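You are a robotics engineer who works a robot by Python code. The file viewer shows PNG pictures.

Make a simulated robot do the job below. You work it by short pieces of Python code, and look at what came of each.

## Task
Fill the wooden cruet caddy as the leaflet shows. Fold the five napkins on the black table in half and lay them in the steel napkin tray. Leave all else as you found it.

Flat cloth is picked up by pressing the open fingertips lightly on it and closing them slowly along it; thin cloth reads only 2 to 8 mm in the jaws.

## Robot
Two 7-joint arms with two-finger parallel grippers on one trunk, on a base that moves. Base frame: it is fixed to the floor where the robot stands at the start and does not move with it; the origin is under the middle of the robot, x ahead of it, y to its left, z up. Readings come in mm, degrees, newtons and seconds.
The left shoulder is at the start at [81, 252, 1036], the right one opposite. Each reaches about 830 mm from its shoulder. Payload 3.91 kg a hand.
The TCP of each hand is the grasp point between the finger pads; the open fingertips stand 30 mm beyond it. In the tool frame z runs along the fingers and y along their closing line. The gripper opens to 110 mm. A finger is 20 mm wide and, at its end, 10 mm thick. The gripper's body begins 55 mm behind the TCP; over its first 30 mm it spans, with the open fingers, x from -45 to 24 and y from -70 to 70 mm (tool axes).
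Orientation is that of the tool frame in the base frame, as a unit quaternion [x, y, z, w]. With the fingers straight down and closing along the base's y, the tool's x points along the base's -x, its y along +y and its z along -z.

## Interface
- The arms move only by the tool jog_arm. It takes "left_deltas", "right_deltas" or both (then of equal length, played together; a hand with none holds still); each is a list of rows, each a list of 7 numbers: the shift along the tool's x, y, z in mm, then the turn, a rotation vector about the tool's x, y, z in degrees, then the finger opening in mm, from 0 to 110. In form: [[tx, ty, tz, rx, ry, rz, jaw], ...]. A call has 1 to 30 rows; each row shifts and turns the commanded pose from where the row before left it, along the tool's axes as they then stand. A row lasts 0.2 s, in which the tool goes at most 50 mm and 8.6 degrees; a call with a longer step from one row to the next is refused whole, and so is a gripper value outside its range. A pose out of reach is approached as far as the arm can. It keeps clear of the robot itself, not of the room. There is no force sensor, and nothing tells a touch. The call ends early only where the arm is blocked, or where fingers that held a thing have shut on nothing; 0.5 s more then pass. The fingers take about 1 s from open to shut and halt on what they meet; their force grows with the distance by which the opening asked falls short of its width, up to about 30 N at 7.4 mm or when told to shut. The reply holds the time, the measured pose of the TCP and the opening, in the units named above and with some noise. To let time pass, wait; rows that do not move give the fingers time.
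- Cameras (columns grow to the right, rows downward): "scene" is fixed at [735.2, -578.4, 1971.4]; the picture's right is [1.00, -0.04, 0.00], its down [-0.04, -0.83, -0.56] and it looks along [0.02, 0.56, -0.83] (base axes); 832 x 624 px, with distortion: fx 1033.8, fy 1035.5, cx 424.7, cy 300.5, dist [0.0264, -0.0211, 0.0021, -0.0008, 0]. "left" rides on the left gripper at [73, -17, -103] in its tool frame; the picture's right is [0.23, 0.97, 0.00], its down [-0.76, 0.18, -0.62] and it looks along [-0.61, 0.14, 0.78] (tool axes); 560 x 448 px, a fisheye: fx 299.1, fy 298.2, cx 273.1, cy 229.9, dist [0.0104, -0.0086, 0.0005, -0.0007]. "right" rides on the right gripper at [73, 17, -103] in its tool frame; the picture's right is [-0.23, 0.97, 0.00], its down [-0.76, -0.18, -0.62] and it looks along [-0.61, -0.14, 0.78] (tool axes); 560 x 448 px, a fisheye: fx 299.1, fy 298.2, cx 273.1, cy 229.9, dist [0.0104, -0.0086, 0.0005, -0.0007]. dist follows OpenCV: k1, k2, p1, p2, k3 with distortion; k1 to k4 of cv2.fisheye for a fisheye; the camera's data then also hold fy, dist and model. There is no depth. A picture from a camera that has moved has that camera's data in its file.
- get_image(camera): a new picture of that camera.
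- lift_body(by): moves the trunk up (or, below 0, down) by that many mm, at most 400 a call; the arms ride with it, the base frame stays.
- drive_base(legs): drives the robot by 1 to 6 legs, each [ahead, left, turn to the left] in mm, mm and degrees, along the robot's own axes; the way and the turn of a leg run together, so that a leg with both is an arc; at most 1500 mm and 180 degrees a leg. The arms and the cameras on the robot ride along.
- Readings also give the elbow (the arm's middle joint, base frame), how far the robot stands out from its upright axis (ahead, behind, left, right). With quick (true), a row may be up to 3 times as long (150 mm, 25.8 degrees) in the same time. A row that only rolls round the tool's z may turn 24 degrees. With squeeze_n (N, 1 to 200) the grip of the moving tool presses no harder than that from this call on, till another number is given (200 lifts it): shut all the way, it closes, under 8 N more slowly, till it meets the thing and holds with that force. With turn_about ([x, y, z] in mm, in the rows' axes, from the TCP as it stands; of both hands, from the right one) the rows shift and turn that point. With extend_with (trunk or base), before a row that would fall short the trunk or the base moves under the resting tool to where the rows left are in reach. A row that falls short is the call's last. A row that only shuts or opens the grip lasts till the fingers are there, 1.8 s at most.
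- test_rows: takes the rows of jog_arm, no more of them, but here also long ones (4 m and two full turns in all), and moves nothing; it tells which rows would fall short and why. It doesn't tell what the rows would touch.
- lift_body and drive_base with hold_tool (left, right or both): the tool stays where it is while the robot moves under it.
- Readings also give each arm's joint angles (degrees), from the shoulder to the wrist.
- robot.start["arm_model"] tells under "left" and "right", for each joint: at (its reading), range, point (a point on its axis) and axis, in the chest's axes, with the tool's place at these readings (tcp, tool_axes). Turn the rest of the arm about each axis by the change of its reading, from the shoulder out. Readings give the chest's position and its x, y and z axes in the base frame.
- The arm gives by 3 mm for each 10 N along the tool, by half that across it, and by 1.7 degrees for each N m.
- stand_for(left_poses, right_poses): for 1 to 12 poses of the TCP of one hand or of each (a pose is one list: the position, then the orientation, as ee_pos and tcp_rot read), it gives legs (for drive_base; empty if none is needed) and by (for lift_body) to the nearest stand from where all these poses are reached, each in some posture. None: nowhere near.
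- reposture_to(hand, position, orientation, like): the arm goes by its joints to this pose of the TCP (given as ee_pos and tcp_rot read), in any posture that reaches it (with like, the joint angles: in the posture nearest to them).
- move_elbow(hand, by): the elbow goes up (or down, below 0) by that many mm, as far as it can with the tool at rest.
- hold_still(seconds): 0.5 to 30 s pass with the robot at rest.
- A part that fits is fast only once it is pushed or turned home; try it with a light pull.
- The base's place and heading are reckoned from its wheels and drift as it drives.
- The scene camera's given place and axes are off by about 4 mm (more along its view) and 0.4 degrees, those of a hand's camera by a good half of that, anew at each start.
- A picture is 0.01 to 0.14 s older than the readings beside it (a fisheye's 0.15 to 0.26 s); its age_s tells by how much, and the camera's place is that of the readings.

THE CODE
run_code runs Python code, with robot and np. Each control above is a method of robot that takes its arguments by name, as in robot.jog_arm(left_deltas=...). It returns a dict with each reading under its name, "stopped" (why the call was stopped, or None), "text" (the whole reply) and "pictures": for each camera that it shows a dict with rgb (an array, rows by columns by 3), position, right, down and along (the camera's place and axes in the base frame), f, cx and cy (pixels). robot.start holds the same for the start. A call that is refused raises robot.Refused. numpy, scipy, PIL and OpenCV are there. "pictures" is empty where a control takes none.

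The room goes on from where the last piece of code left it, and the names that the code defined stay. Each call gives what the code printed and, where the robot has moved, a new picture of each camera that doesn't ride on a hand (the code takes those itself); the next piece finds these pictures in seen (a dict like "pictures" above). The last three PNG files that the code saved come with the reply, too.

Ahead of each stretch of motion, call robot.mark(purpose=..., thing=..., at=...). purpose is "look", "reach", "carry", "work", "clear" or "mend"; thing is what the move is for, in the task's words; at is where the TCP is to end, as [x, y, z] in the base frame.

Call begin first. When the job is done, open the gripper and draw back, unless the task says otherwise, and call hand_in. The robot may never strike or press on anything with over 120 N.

Request:
begin()

```text
The code runs in /workdir/runs/start0.
clock: 0.0
left_ee_pos: [477.6, 259.7, 1043.4]
left_tcp_rot: [-0.002, 1.0, -0.004, 0.004]
left_width: 110.2
left_joint angles: [154.8, 50.4, -95.8, 104.0, -66.4, 102.1, -124.6]
left_elbow: [283.9, 488.9, 1153.8]
right_ee_pos: [401.8, -156.3, 1010.8]
right_tcp_rot: [0.0, 1.0, 0.004, 0.002]
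right_width: 110.2
right_joint angles: [148.5, 41.9, -87.0, 120.1, -64.3, 96.7, -99.6]
right_elbow: [324.3, -452.1, 1149.0]
trunk travel left (down, up): [-297.0, 217.0]
robot x, y, heading: [1.3, 2.9, -0.1]
stands out: [530.0, 320.0, 560.0, 520.0]
chest position: [64.6, 0.1, 1046.8]
chest axes: [[0.8312, 0.0, -0.556], [0.0, 1.0, 0.0], [0.556, 0.0, 0.8312]]
at 0 s; pictures: scene
```

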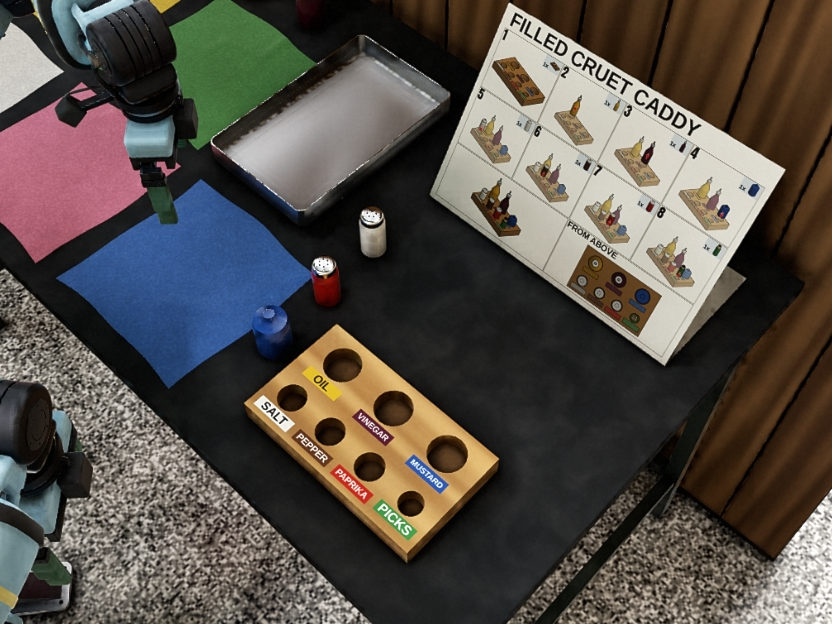

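```python
from PIL import Image
import cv2, json
print(robot.start.keys())
for k,v in robot.start.items():
    if k not in('pictures',): print(k, v)
P={}
for c in ['scene','left','right']:
    r=robot.get_image(camera=c)
    print(r.keys())
    p=r['pictures'][c]; P[c]=p
    print({k:v for k,v in p.items() if k!='rgb'})
    im=Image.fromarray(p['rgb'])
    im=im.resize((im.width*2,im.height*2),Image.LANCZOS)
    im.save(c+'.png')
```

```text
dict_keys(['stopped', 'text', 'clock', 'left_ee_pos', 'left_tcp_rot', 'left_width', 'left_joint angles', 'left_elbow', 'right_ee_pos', 'right_tcp_rot', 'right_width', 'right_joint angles', 'right_elbow', 'trunk travel left (down, up)', 'robot x, y, heading', 'stands out', 'chest position', 'chest axes', 'pictures', 'arm_model'])
stopped None
text clock: 0.0
left_ee_pos: [477.6, 259.7, 1043.4]
left_tcp_rot: [-0.002, 1.0, -0.004, 0.004]
left_width: 110.2
left_joint angles: [154.8, 50.4, -95.8, 104.0, -66.4, 102.1, -124.6]
left_elbow: [283.9, 488.9, 1153.8]
right_ee_pos: [401.8, -156.3, 1010.8]
right_tcp_rot: [0.0, 1.0, 0.004, 0.002]
right_width: 110.2
right_joint angles: [148.5, 41.9, -87.0, 120.1, -64.3, 96.7, -99.6]
right_elbow: [324.3, -452.1, 1149.0]
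trunk travel left (down, up): [-297.0, 217.0]
robot x, y, heading: [1.3, 2.9, -0.1]
stands out: [530.0, 320.0, 560.0, 520.0]
chest position: [64.6, 0.1, 1046.8]
chest axes: [[0.8312, 0.0, -0.556], [0.0, 1.0, 0.0], [0.556, 0.0, 0.8312]]
clock 0.0
left_ee_pos [477.6, 259.7, 1043.4]
left_tcp_rot [-0.002, 1.0, -0.004, 0.004]
left_width 110.2
left_joint angles [154.8, 50.4, -95.8, 104.0, -66.4, 102.1, -124.6]
left_elbow [283.9, 488.9, 1153.8]
right_ee_pos [401.8, -156.3, 1010.8]
right_tcp_rot [0.0, 1.0, 0.004, 0.002]
right_width 110.2
right_joint angles [148.5, 41.9, -87.0, 120.1, -64.3, 96.7, -99.6]
right_elbow [324.3, -452.1, 1149.0]
trunk travel left (down, up) [-297.0, 217.0]
robot x, y, heading [1.3, 2.9, -0.1]
stands out [530.0, 320.0, 560.0, 520.0]
chest position [64.6, 0.1, 1046.8]
chest axes [[0.8312, 0.0, -0.556], [0.0, 1.0, 0.0], [0.556, 0.0, 0.8312]]
arm_model {'left': {'at': [154.8, 50.4, -95.85, 104.03, -66.38, 102.09, -124.6], 'range': [[-66.0, 170.0], [-23.0, 147.0], [-147.0, 147.0], [2.0, 144.0], [-164.0, 164.0], [-115.0, 115.0], [-172.0, 172.0]], 'point': [[20.0, 182.0, 0.0], [20.0, 252.0, 0.0], [47.1, 328.9, 57.6], [122.9, 489.4, 211.5], [167.3, 428.4, 281.2], [238.4, 260.8, 383.8], [269.3, 260.5, 338.3]], 'axis': [[0.0, -1.0, 0.0], [-0.9048, 0.0, 0.4258], [-0.2714, -0.7705, -0.5768], [0.8667, 0.065, -0.4946], [-0.3403, 0.802, -0.4909], [0.6815, 0.5701, 0.4589], [-0.5622, 0.0064, 0.8269]], 'slides': [False, False, False, False, False, False, False], 'tcp': [345.2, 259.6, 226.7], 'tool_axes': [[-0.827, -0.0027, -0.5622], [0.0013, 1.0, -0.0068], [0.5622, -0.0064, -0.8269]]}, 'right': {'at': [148.46, 41.91, -87.01, 120.11, -64.27, 96.75, -99.64], 'range': [[-66.0, 170.0], [-23.0, 147.0], [-147.0, 147.0], [2.0, 144.0], [-164.0, 164.0], [-115.0, 115.0], [-172.0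, 172.0]], 'point': [[20.0, -182.0, 0.0], [20.0, -252.0, 0.0], [58.9, -318.7, 63.3], [158.7, -452.0, 228.9], [180.1, -362.0, 273.8], [194.3, -157.7, 315.0], [225.0, -157.3, 269.4]], 'axis': [[0.0, -1.0, 0.0], [0.8523, 0.0, -0.5231], [0.3892, -0.668, 0.6342], [-0.8693, -0.0388, 0.4927], [0.0682, 0.978, 0.1973], [-0.8184, 0.1679, -0.5496], [0.5587, 0.0082, -0.8293]], 'slides': [False, False, False, False, False, False, False], 'tcp': [300.5, -156.2, 157.4], 'tool_axes': [[-0.8294, 0.0006, -0.5587], [-0.0041, 1.0, 0.0071], [0.5587, 0.0082, -0.8293]]}}
dict_keys(['stopped', 'text', 'taken', 'pictures'])
{'position': array([ 735.2, -578.4, 1971.4]), 'right': array([ 0.9991, -0.0435,  0.    ]), 'down': array([-0.0361, -0.8277, -0.56  ]), 'along': array([ 0.0244,  0.5594, -0.8285]), 'f': 1033.8, 'cx': 424.7, 'cy': 300.5, 'fy': 1035.5, 'dist': array([ 0.0264, -0.0211,  0.0021, -0.0008,  0.    ]), 'model': 'radial', 'age_s': 0.07}
dict_keys(['stopped', 'text', 'taken', 'pictures'])
{'position': array([ 403.9,  242.5, 1145.7]), 'right': array([-0.23  ,  0.9732, -0.0071]), 'down': array([0.7565, 0.1833, 0.6277]), 'along': array([ 0.6122,  0.139 , -0.7784]), 'f': 299.1, 'cx': 273.1, 'cy': 229.9, 'fy': 298.2, 'dist': array([ 0.0104, -0.0086,  0.0005, -0.0007]), 'model': 'fisheye', 'age_s': 0.179}
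dict_keys(['stopped', 'text', 'taken', 'pictures'])
{'position': array([ 328.1, -139.2, 1113.3]), 'right': array([0.2276, 0.9737, 0.0095]), 'down': array([ 0.7596, -0.1837,  0.624 ]), 'along': array([ 0.6093, -0.1348, -0.7814]), 'f': 299.1, 'cx': 273.1, 'cy': 229.9, 'fy': 298.2, 'dist': array([ 0.0104, -0.0086,  0.0005, -0.0007]), 'model': 'fisheye', 'age_s': 0.208}
at 0 s; pictures: scene.png, left.png, right.png
```

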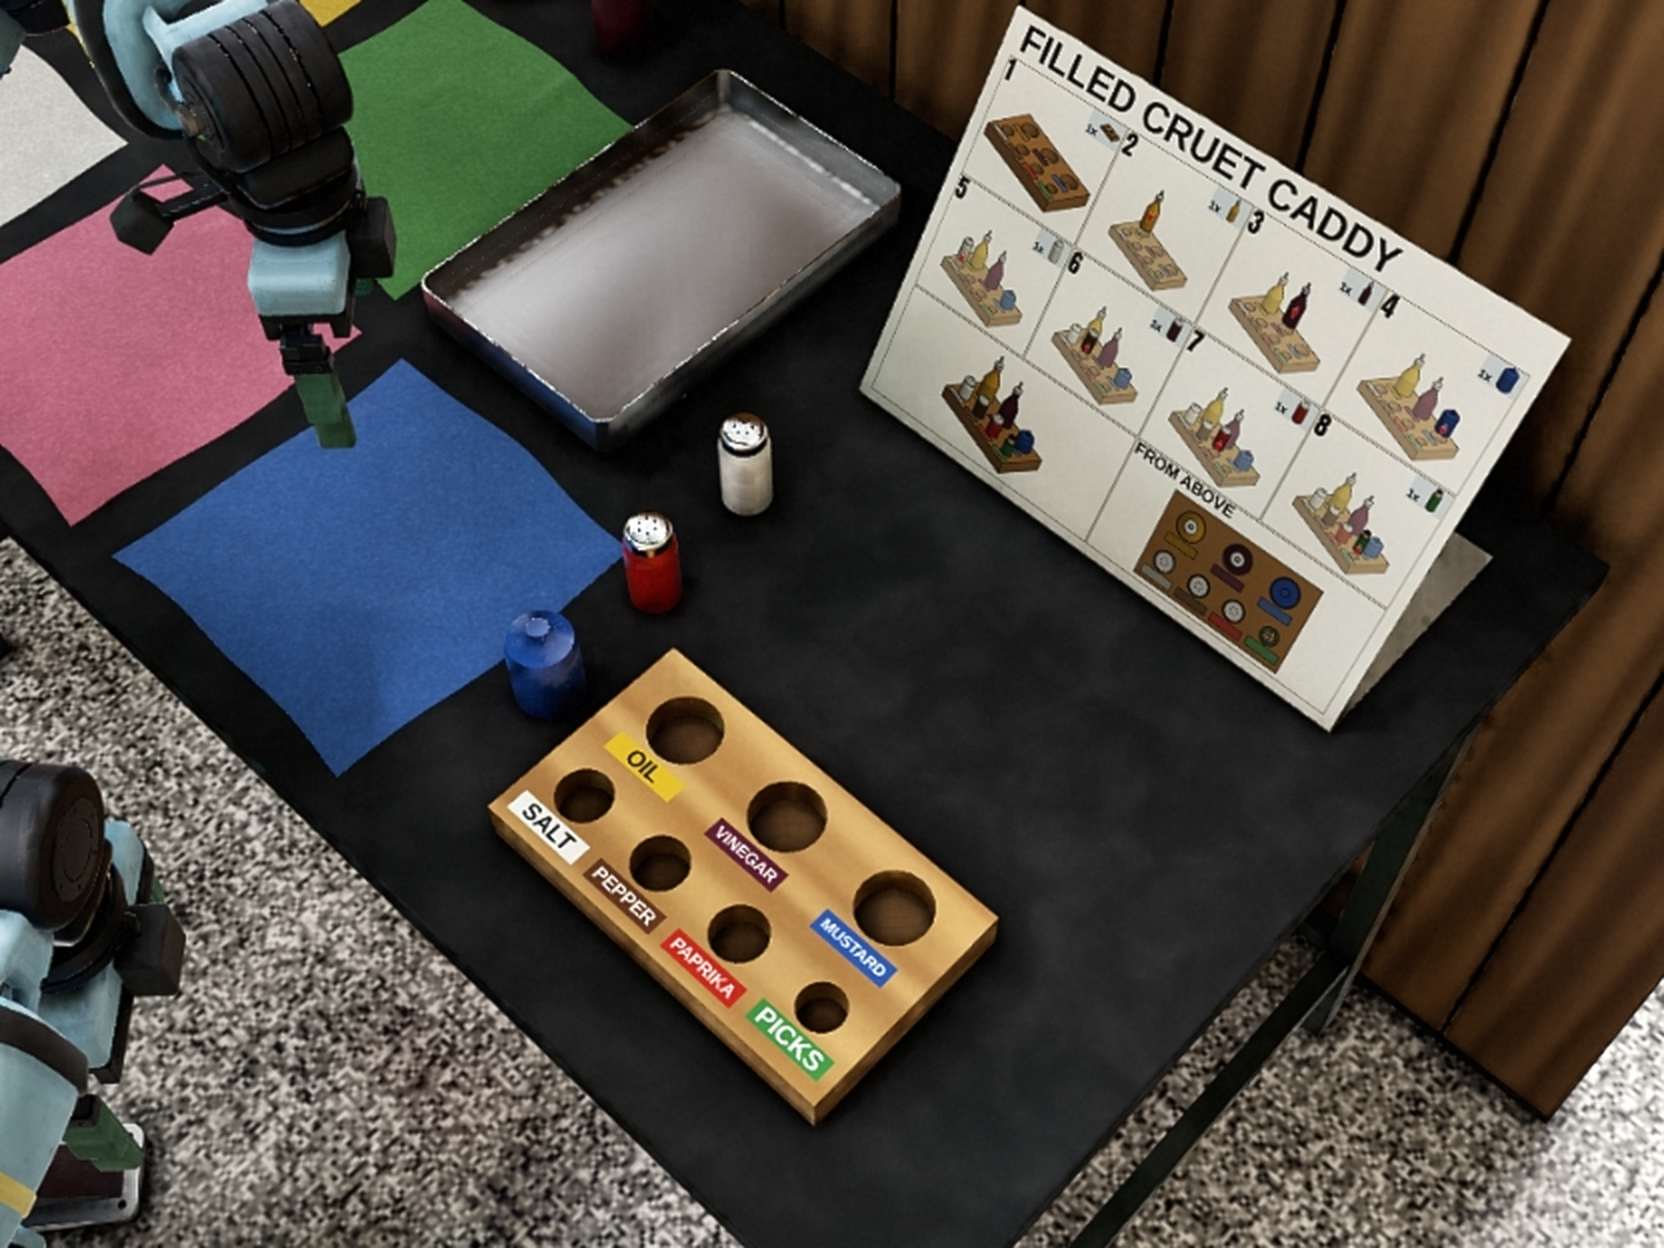

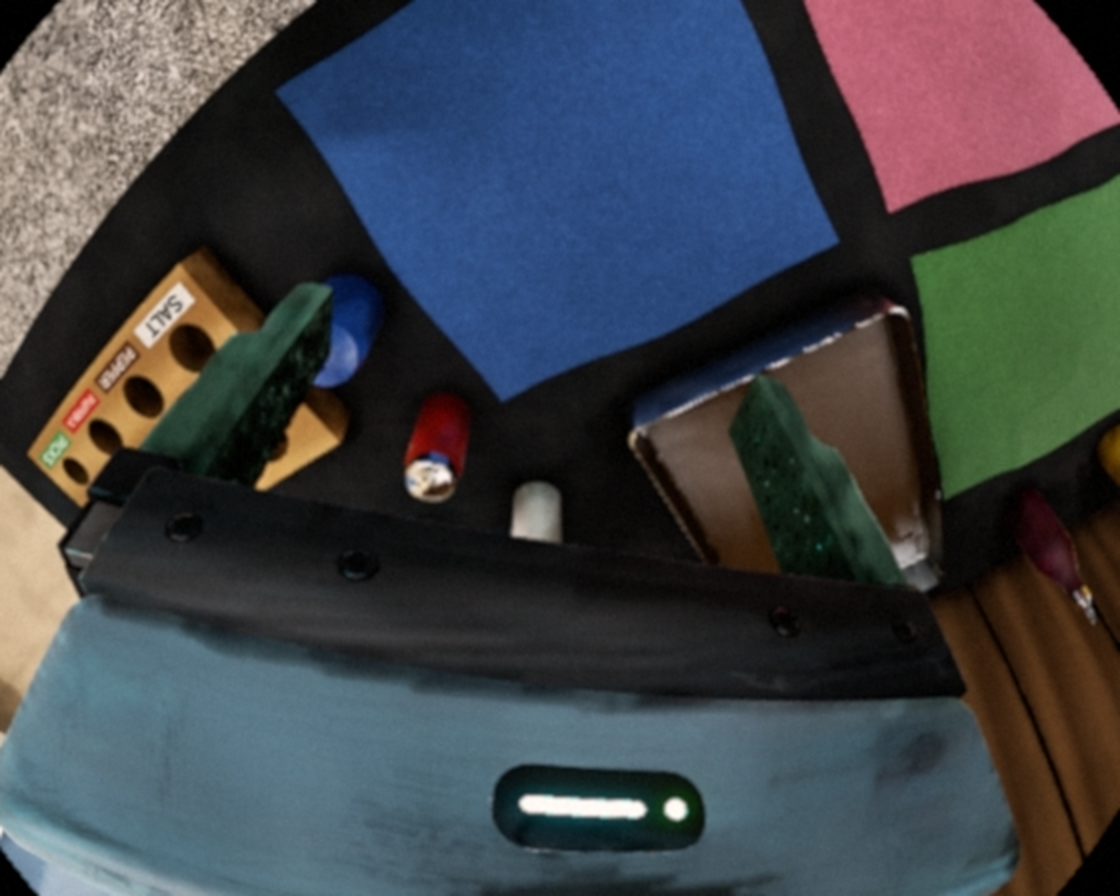

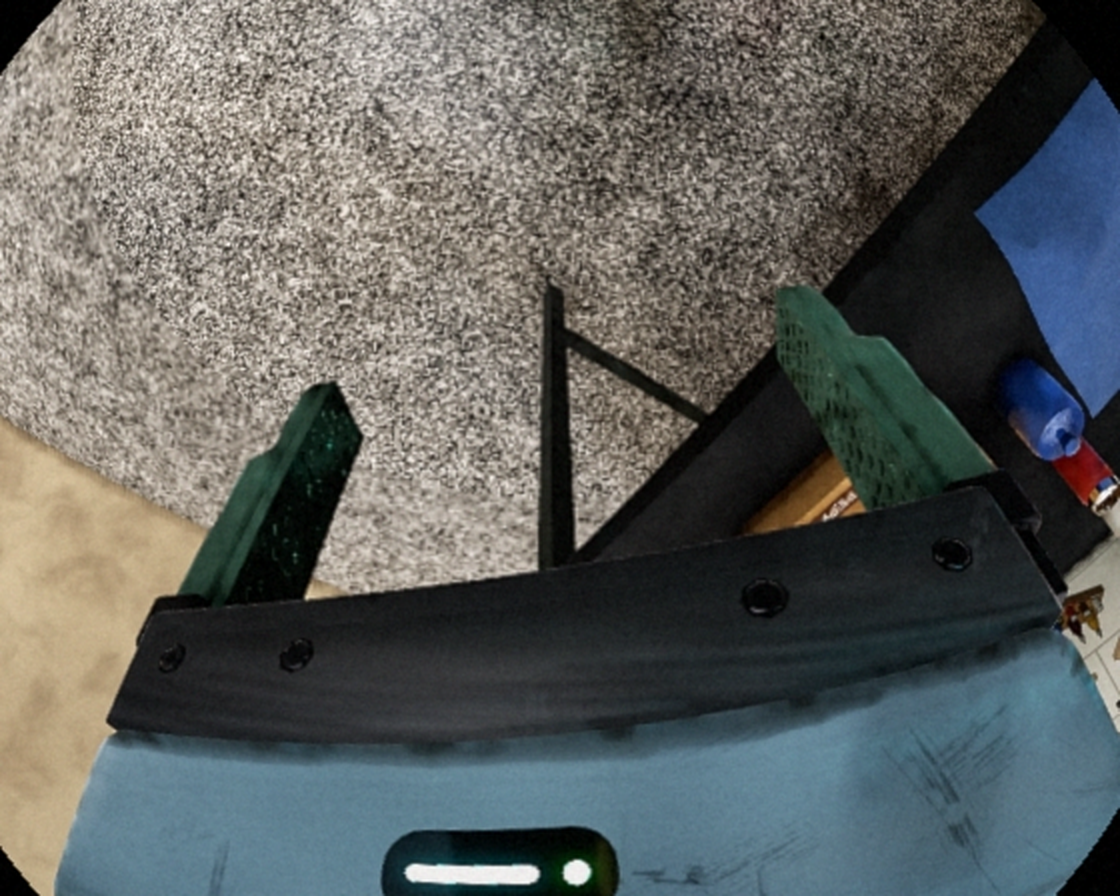

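```python
def avg(c,n=6):
    ps=[robot.get_image(camera=c)['pictures'][c] for _ in range(n)]
    p=dict(ps[-1]); p['rgb']=np.mean([q['rgb'].astype(float) for q in ps],0).round().astype(np.uint8)
    return p
S0=avg('scene',10); L0=avg('left',6); R0=avg('right',6)
src=np.float32([[510,2],[785,170],[666,365],[430,194]])
dst=np.float32([[0,0],[1600,0],[1600,1150],[0,1150]])
H=cv2.getPerspectiveTransform(src,dst)
w=cv2.warpPerspective(S0['rgb'],H,(1600,1150),flags=cv2.INTER_CUBIC)
Image.fromarray(w).save('leaf.png')
def crop(p,box,s,name):
    im=Image.fromarray(p['rgb'] if isinstance(p,dict) else p).crop(box)
    im=im.resize((int(im.width*s),int(im.height*s)),Image.BICUBIC); im.save(name)
crop(S0,(430,30,640,260),6,'a.png')
crop(S0,(560,120,780,360),6,'b.png')
```

```text
at 0 s; pictures: leaf.png, a.png, b.png
```

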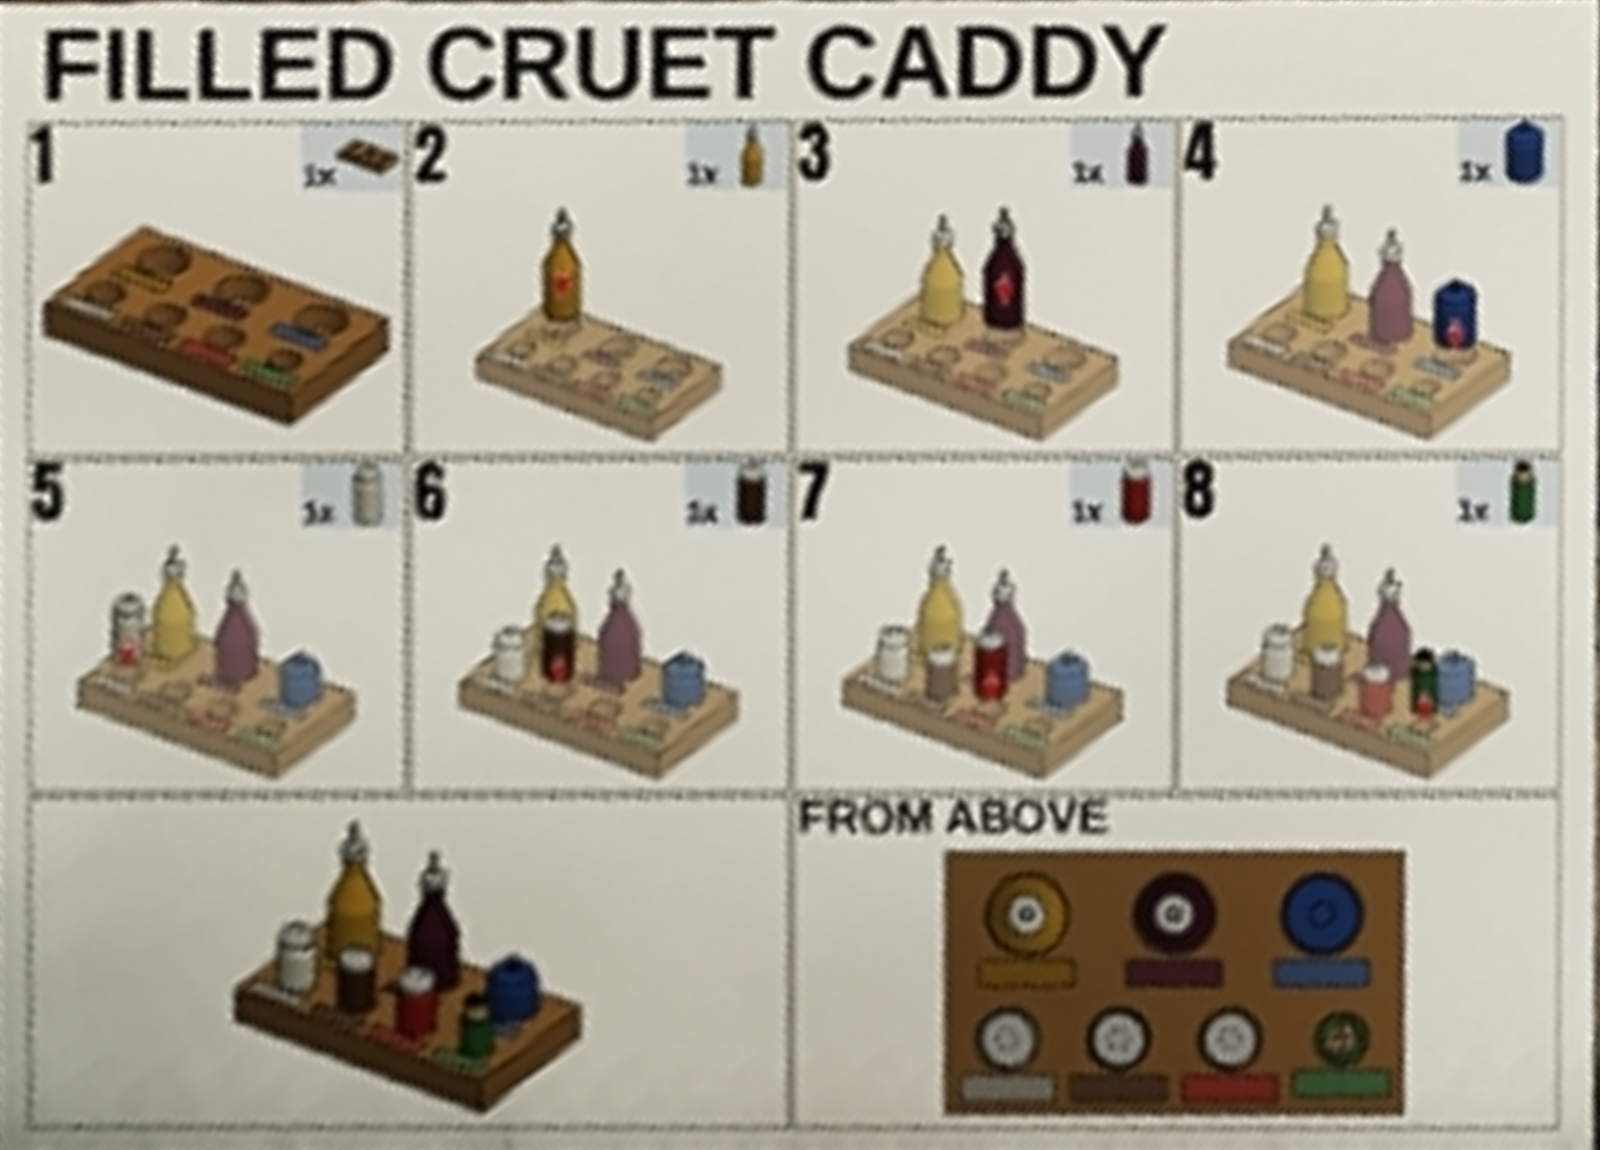

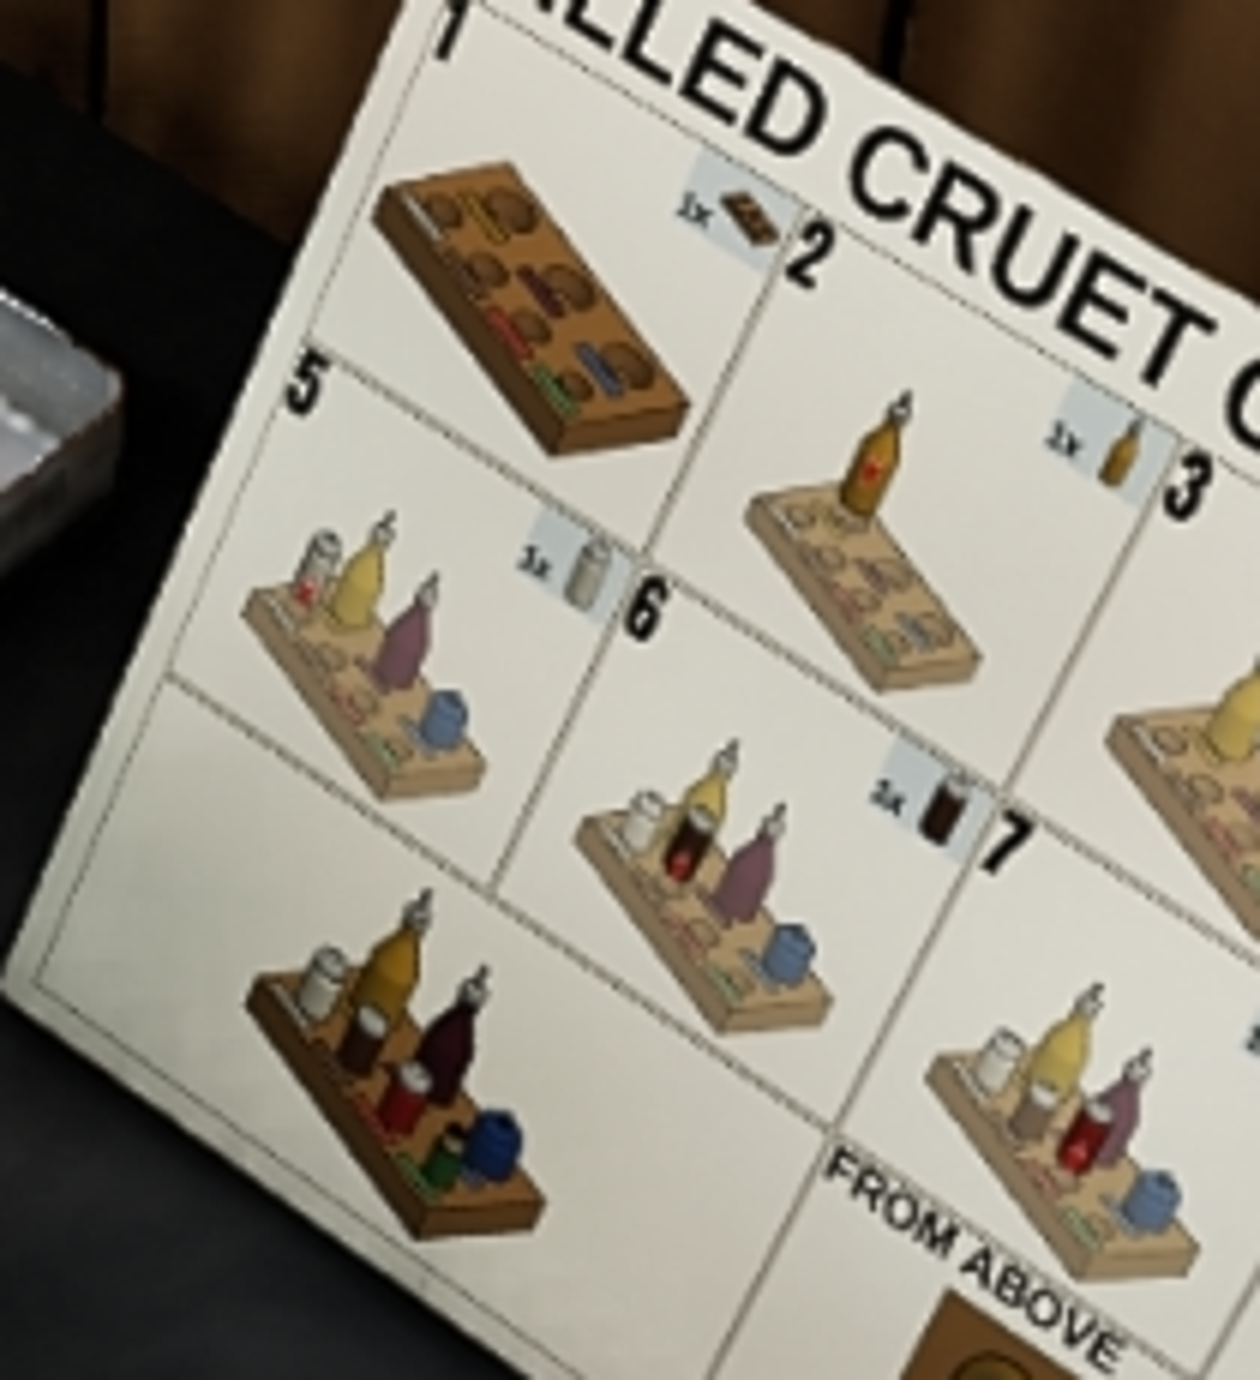

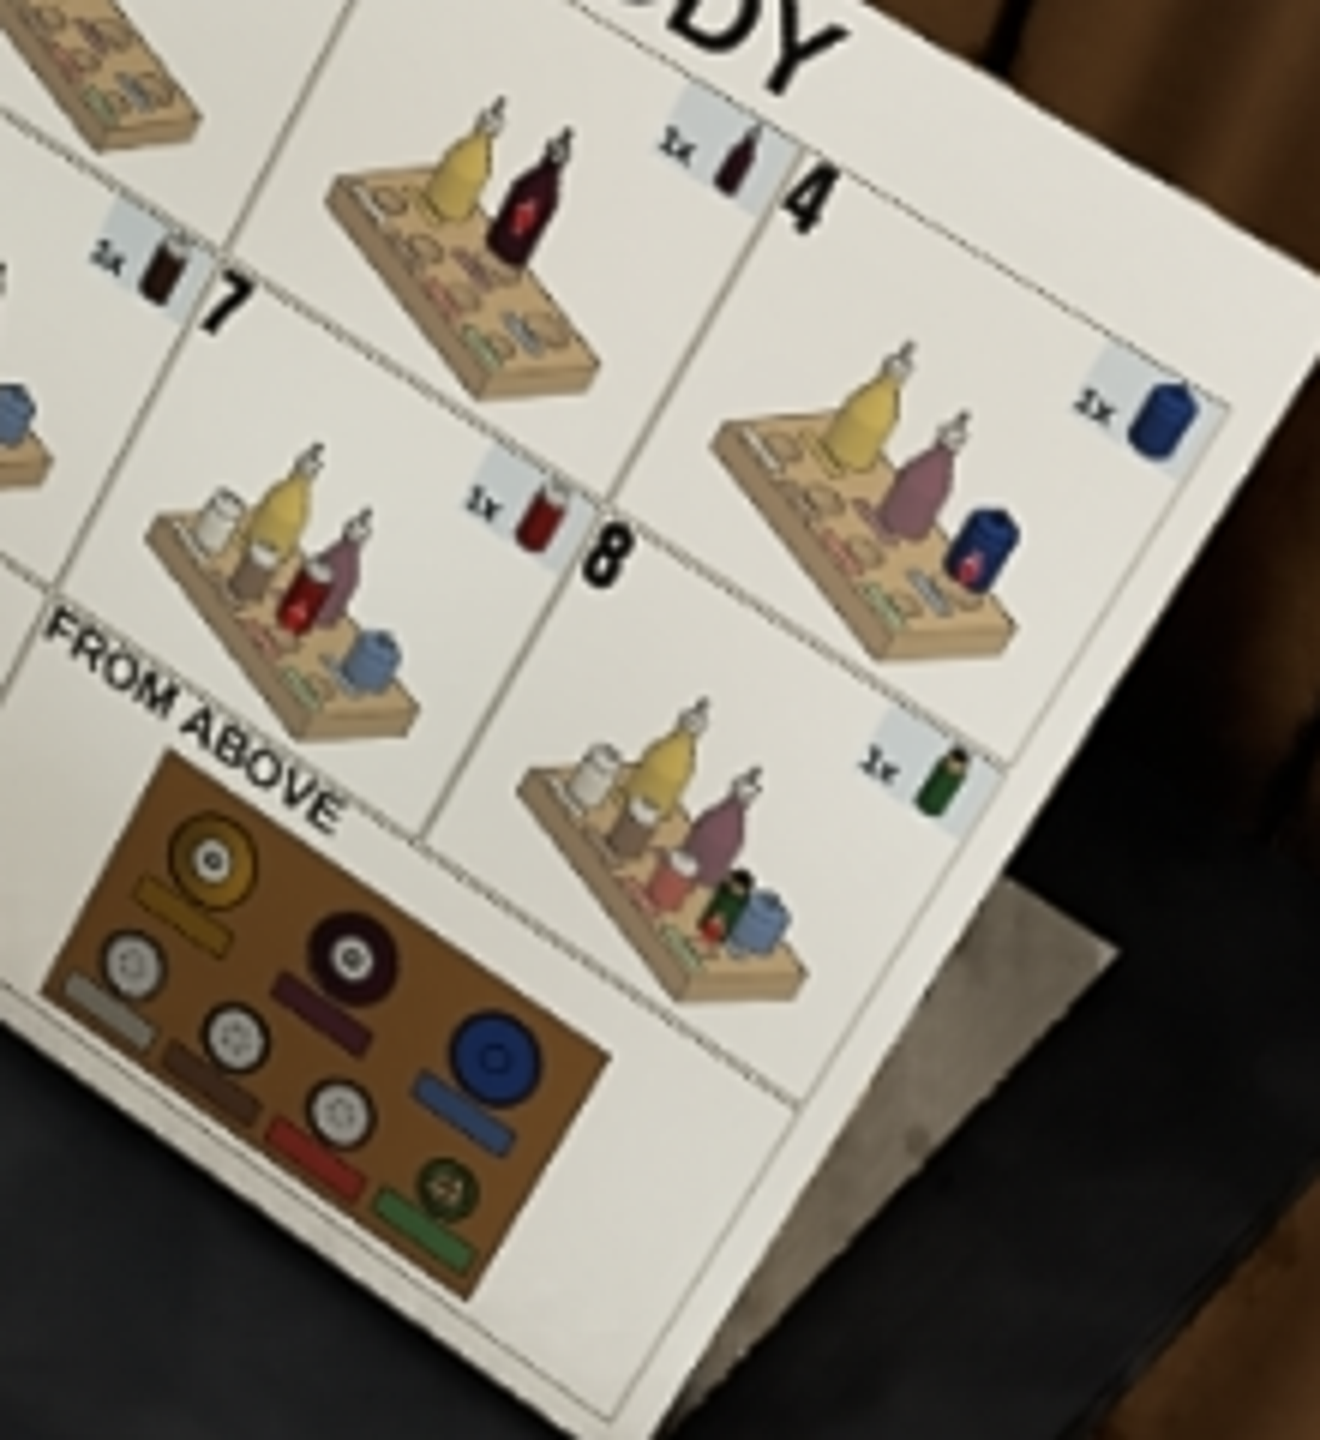

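```python
from scipy.spatial.transform import Rotation as Rot
np.set_printoptions(suppress=True,precision=1,linewidth=150)
def K_(p): return np.array([[p['f'],0,p['cx']],[0,p['fy'],p['cy']],[0,0,1.]])
def Rc(p):
    R=np.array([p['right'],p['down'],p['along']],float)
    u,_,vt=np.linalg.svd(R); return u@vt
def ray(p,uv):
    uv=np.array(uv,float).reshape(-1,2)
    if p['model']=='fisheye':
        x=(uv[:,0]-p['cx'])/p['f']; y=(uv[:,1]-p['cy'])/p['fy']
        rd=np.hypot(x,y); k=p['dist']; th=rd.copy()
        for _ in range(20):
            th=rd/(1+k[0]*th**2+k[1]*th**4+k[2]*th**6+k[3]*th**8)
        s=np.sin(th)/np.maximum(rd,1e-9)
        d=np.c_[x*s,y*s,np.cos(th)]
    else:
        n=cv2.undistortPoints(uv.reshape(-1,1,2),K_(p),np.array(p['dist'],float)).reshape(-1,2)
        d=np.c_[n,np.ones(len(n))]; d/=np.linalg.norm(d,axis=1)[:,None]
    return d@Rc(p)
def proj(p,X):
    X=np.array(X,float).reshape(-1,3)
    c=(X-p['position'])@Rc(p).T
    if p['model']=='fisheye':
        r=np.hypot(c[:,0],c[:,1]); th=np.arctan2(r,c[:,2]); k=p['dist']
        rd=th*(1+k[0]*th**2+k[1]*th**4+k[2]*th**6+k[3]*th**8)
        rd=np.where(th>1.5,10,rd)
        s=rd/np.maximum(r,1e-9)
        return np.c_[p['cx']+p['f']*c[:,0]*s,p['cy']+p['fy']*c[:,1]*s]
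    x=c[:,0]/c[:,2]; y=c[:,1]/c[:,2]; k1,k2,p1,p2,k3=p['dist']; r2=x*x+y*y
    g=1+k1*r2+k2*r2**2+k3*r2**3
    xd=x*g+2*p1*x*y+p2*(r2+2*x*x); yd=y*g+p1*(r2+2*y*y)+2*p2*x*y
    out=np.c_[p['cx']+p['f']*xd,p['cy']+p['fy']*yd]
    out[(r2>1)|(c[:,2]<0)]=-1000
    return out
def onz(p,uv,z):
    d=ray(p,uv); t=(z-p['position'][2])/d[:,2]
    return p['position']+d*t[:,None]
def tri(obs):
    A=np.zeros((3,3)); b=np.zeros(3); ds=[]
    for p,uv in obs:
        d=ray(p,uv)[0]; M=np.eye(3)-np.outer(d,d); A+=M; b+=M@p['position']; ds.append((M,p['position']))
    X=np.linalg.solve(A,b)
    return X,np.array([np.linalg.norm(M@(X-o)) for M,o in ds])
print(tri([(S0,(169,388)),(L0,(138,47)),(R0,(487,106))]))
print(tri([(S0,(169,388)),(L0,(138,47))]))
print(tri([(S0,(201,179)),(L0,(419.5,120.5))]))
print(tri([(S0,(197.5,150)),(L0,(456,128.5))]))
print(tri([(S0,(181,166)),(L0,(444.5,106))]))
print('caddy corner', tri([(S0,(244.5,403)),(L0,(97,127))]))
print('caddy corner', tri([(S0,(336.5,324)),(L0,(168,222))]))
crop(L0,(0,0,560,320),3,'a.png')
crop(S0,(0,0,420,420),3.5,'b.png')
```

```text
(array([440.8,  93.3, 810.1]), array([8.5, 7.2, 5.3]))
(array([441.9,  90.8, 804.9]), array([6.9, 6.9]))
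(array([454. , 427.9, 821.8]), array([2.4, 2.4]))
(array([445. , 479.6, 826.5]), array([1.4, 1.4]))
(array([424.5, 448. , 828.6]), array([2.1, 2.1]))
caddy corner (array([541.7,  51.4, 829.2]), array([4.9, 4.9]))
caddy corner (array([655.7, 155.3, 844.4]), array([4.9, 4.9]))
at 0 s; pictures: a.png, b.png
```

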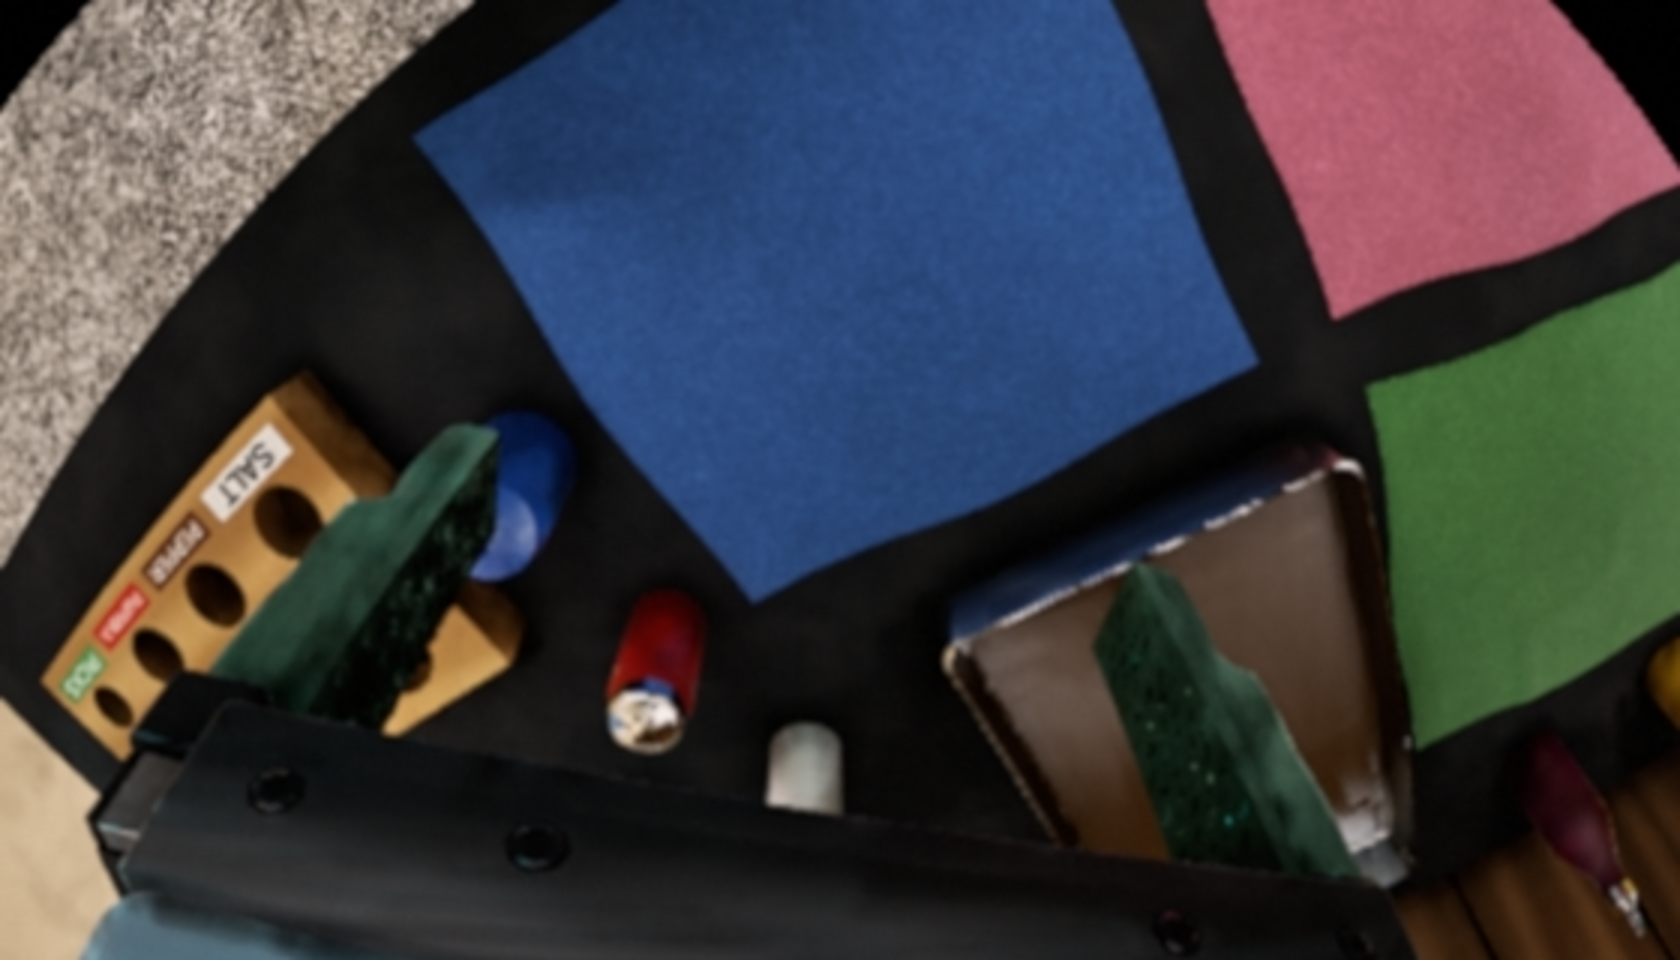

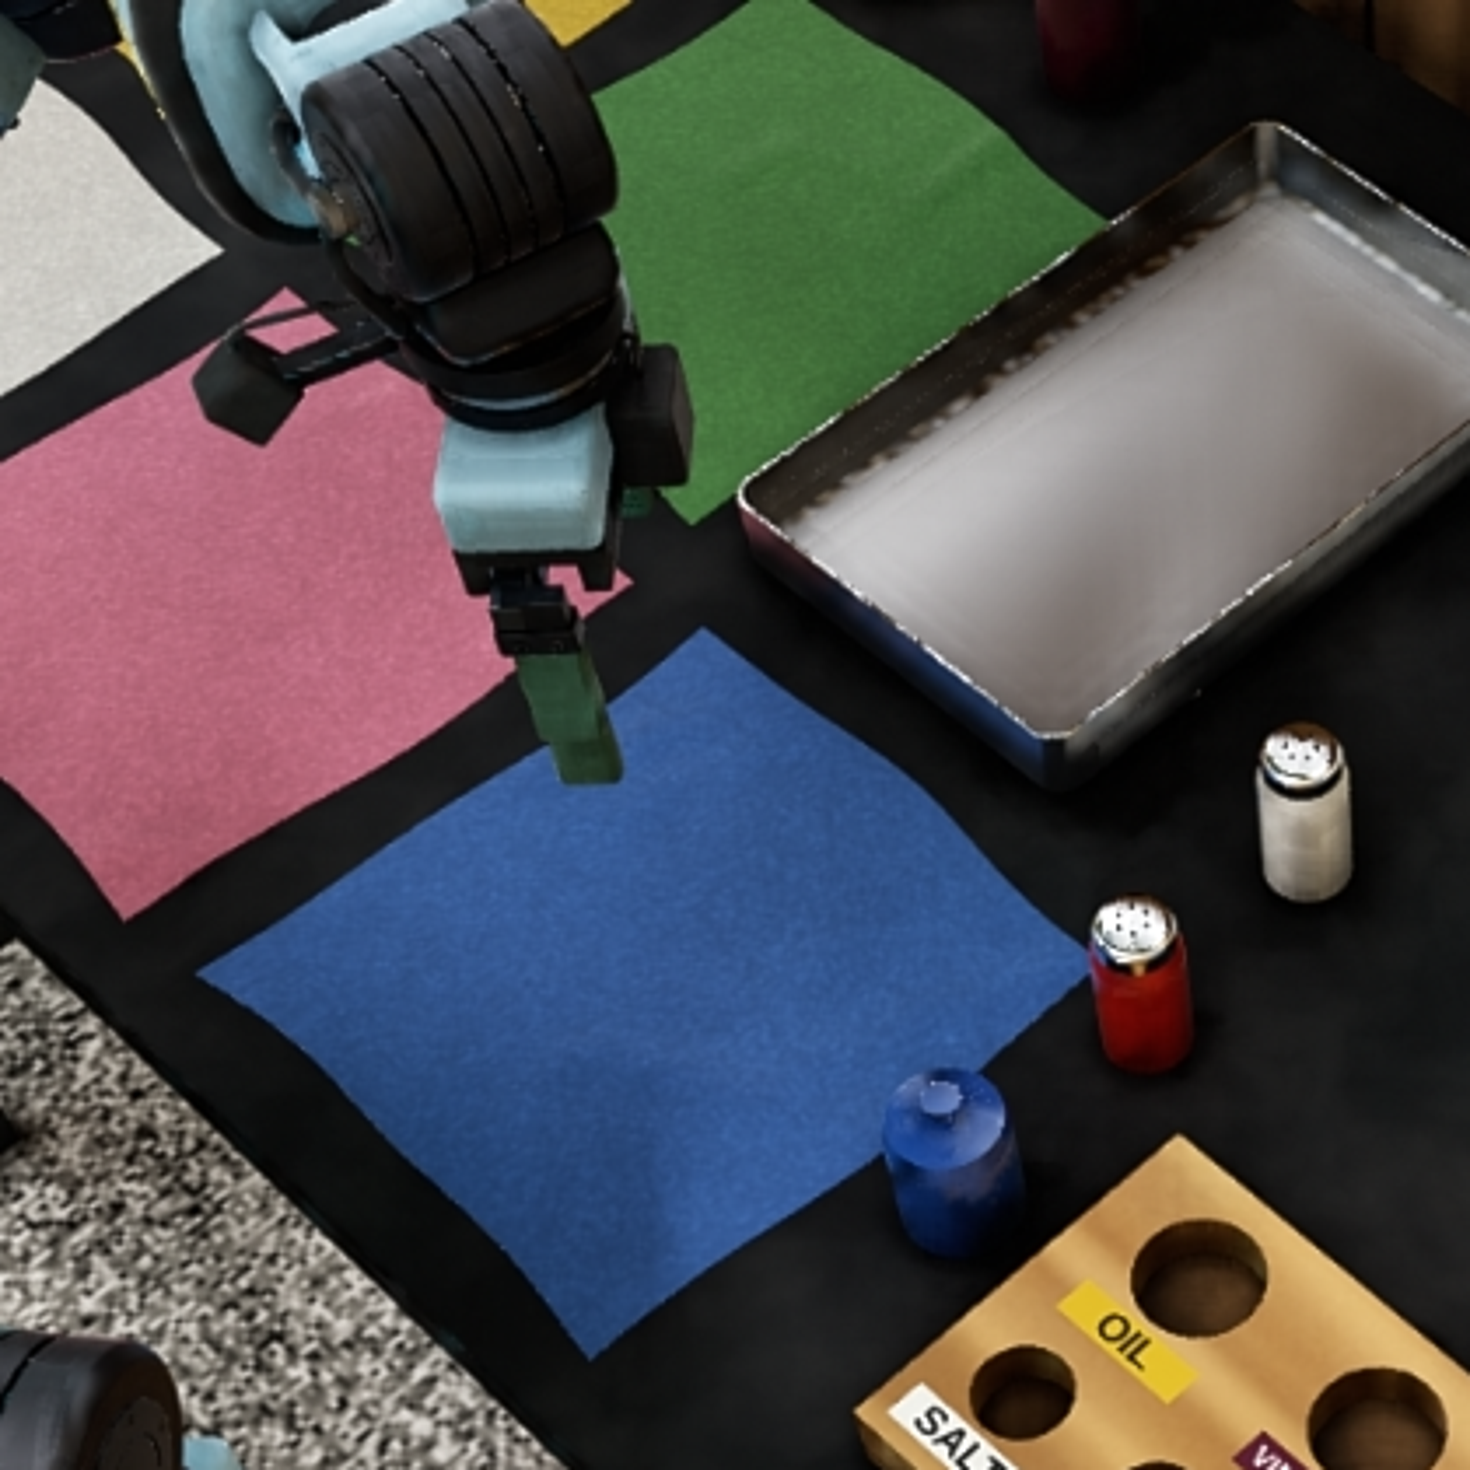

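```python
from PIL import ImageDraw
def ortho(p,z,x0,x1,y0,y1,s=1.0,T=None,grid=100,name=None,gain=1.0):
    # picture: right = +x, up = +y   (T: optional (origin2, angle) frame)
    xs=x0+(np.arange(int((x1-x0)*s))+.5)/s; ys=y1-(np.arange(int((y1-y0)*s))+.5)/s
    X,Y=np.meshgrid(xs,ys); Q=np.c_[X.ravel(),Y.ravel(),np.full(X.size,z)]
    if T is not None: Q=T(Q)
    uv=proj(p,Q).astype(np.float32)
    im=cv2.remap(p['rgb'],uv[:,0].reshape(X.shape),uv[:,1].reshape(X.shape),cv2.INTER_CUBIC)
    if gain!=1: im=(255*(im/255.)**(1/gain)).astype(np.uint8)
    I=Image.fromarray(im)
    if grid:
        d=ImageDraw.Draw(I)
        for gx in np.arange(np.ceil(x0/grid)*grid,x1,grid):
            d.line([((gx-x0)*s,0),((gx-x0)*s,I.height)],fill=(0,255,255),width=1); d.text(((gx-x0)*s+2,2),'%d'%gx,fill=(255,255,0))
        for gy in np.arange(np.ceil(y0/grid)*grid,y1,grid):
            d.line([(0,(y1-gy)*s),(I.width,(y1-gy)*s)],fill=(0,255,255),width=1); d.text((2,(y1-gy)*s+2),'%d'%gy,fill=(255,255,0))
    if name: I.save(name)
    return I
ortho(S0,815,-100,1400,-400,1100,1,name='a.png',gain=1.6)
ortho(L0,815,-100,1400,-400,1100,1,name='b.png',gain=1.6)
```

```text
at 0 s; pictures: a.png, b.png
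```

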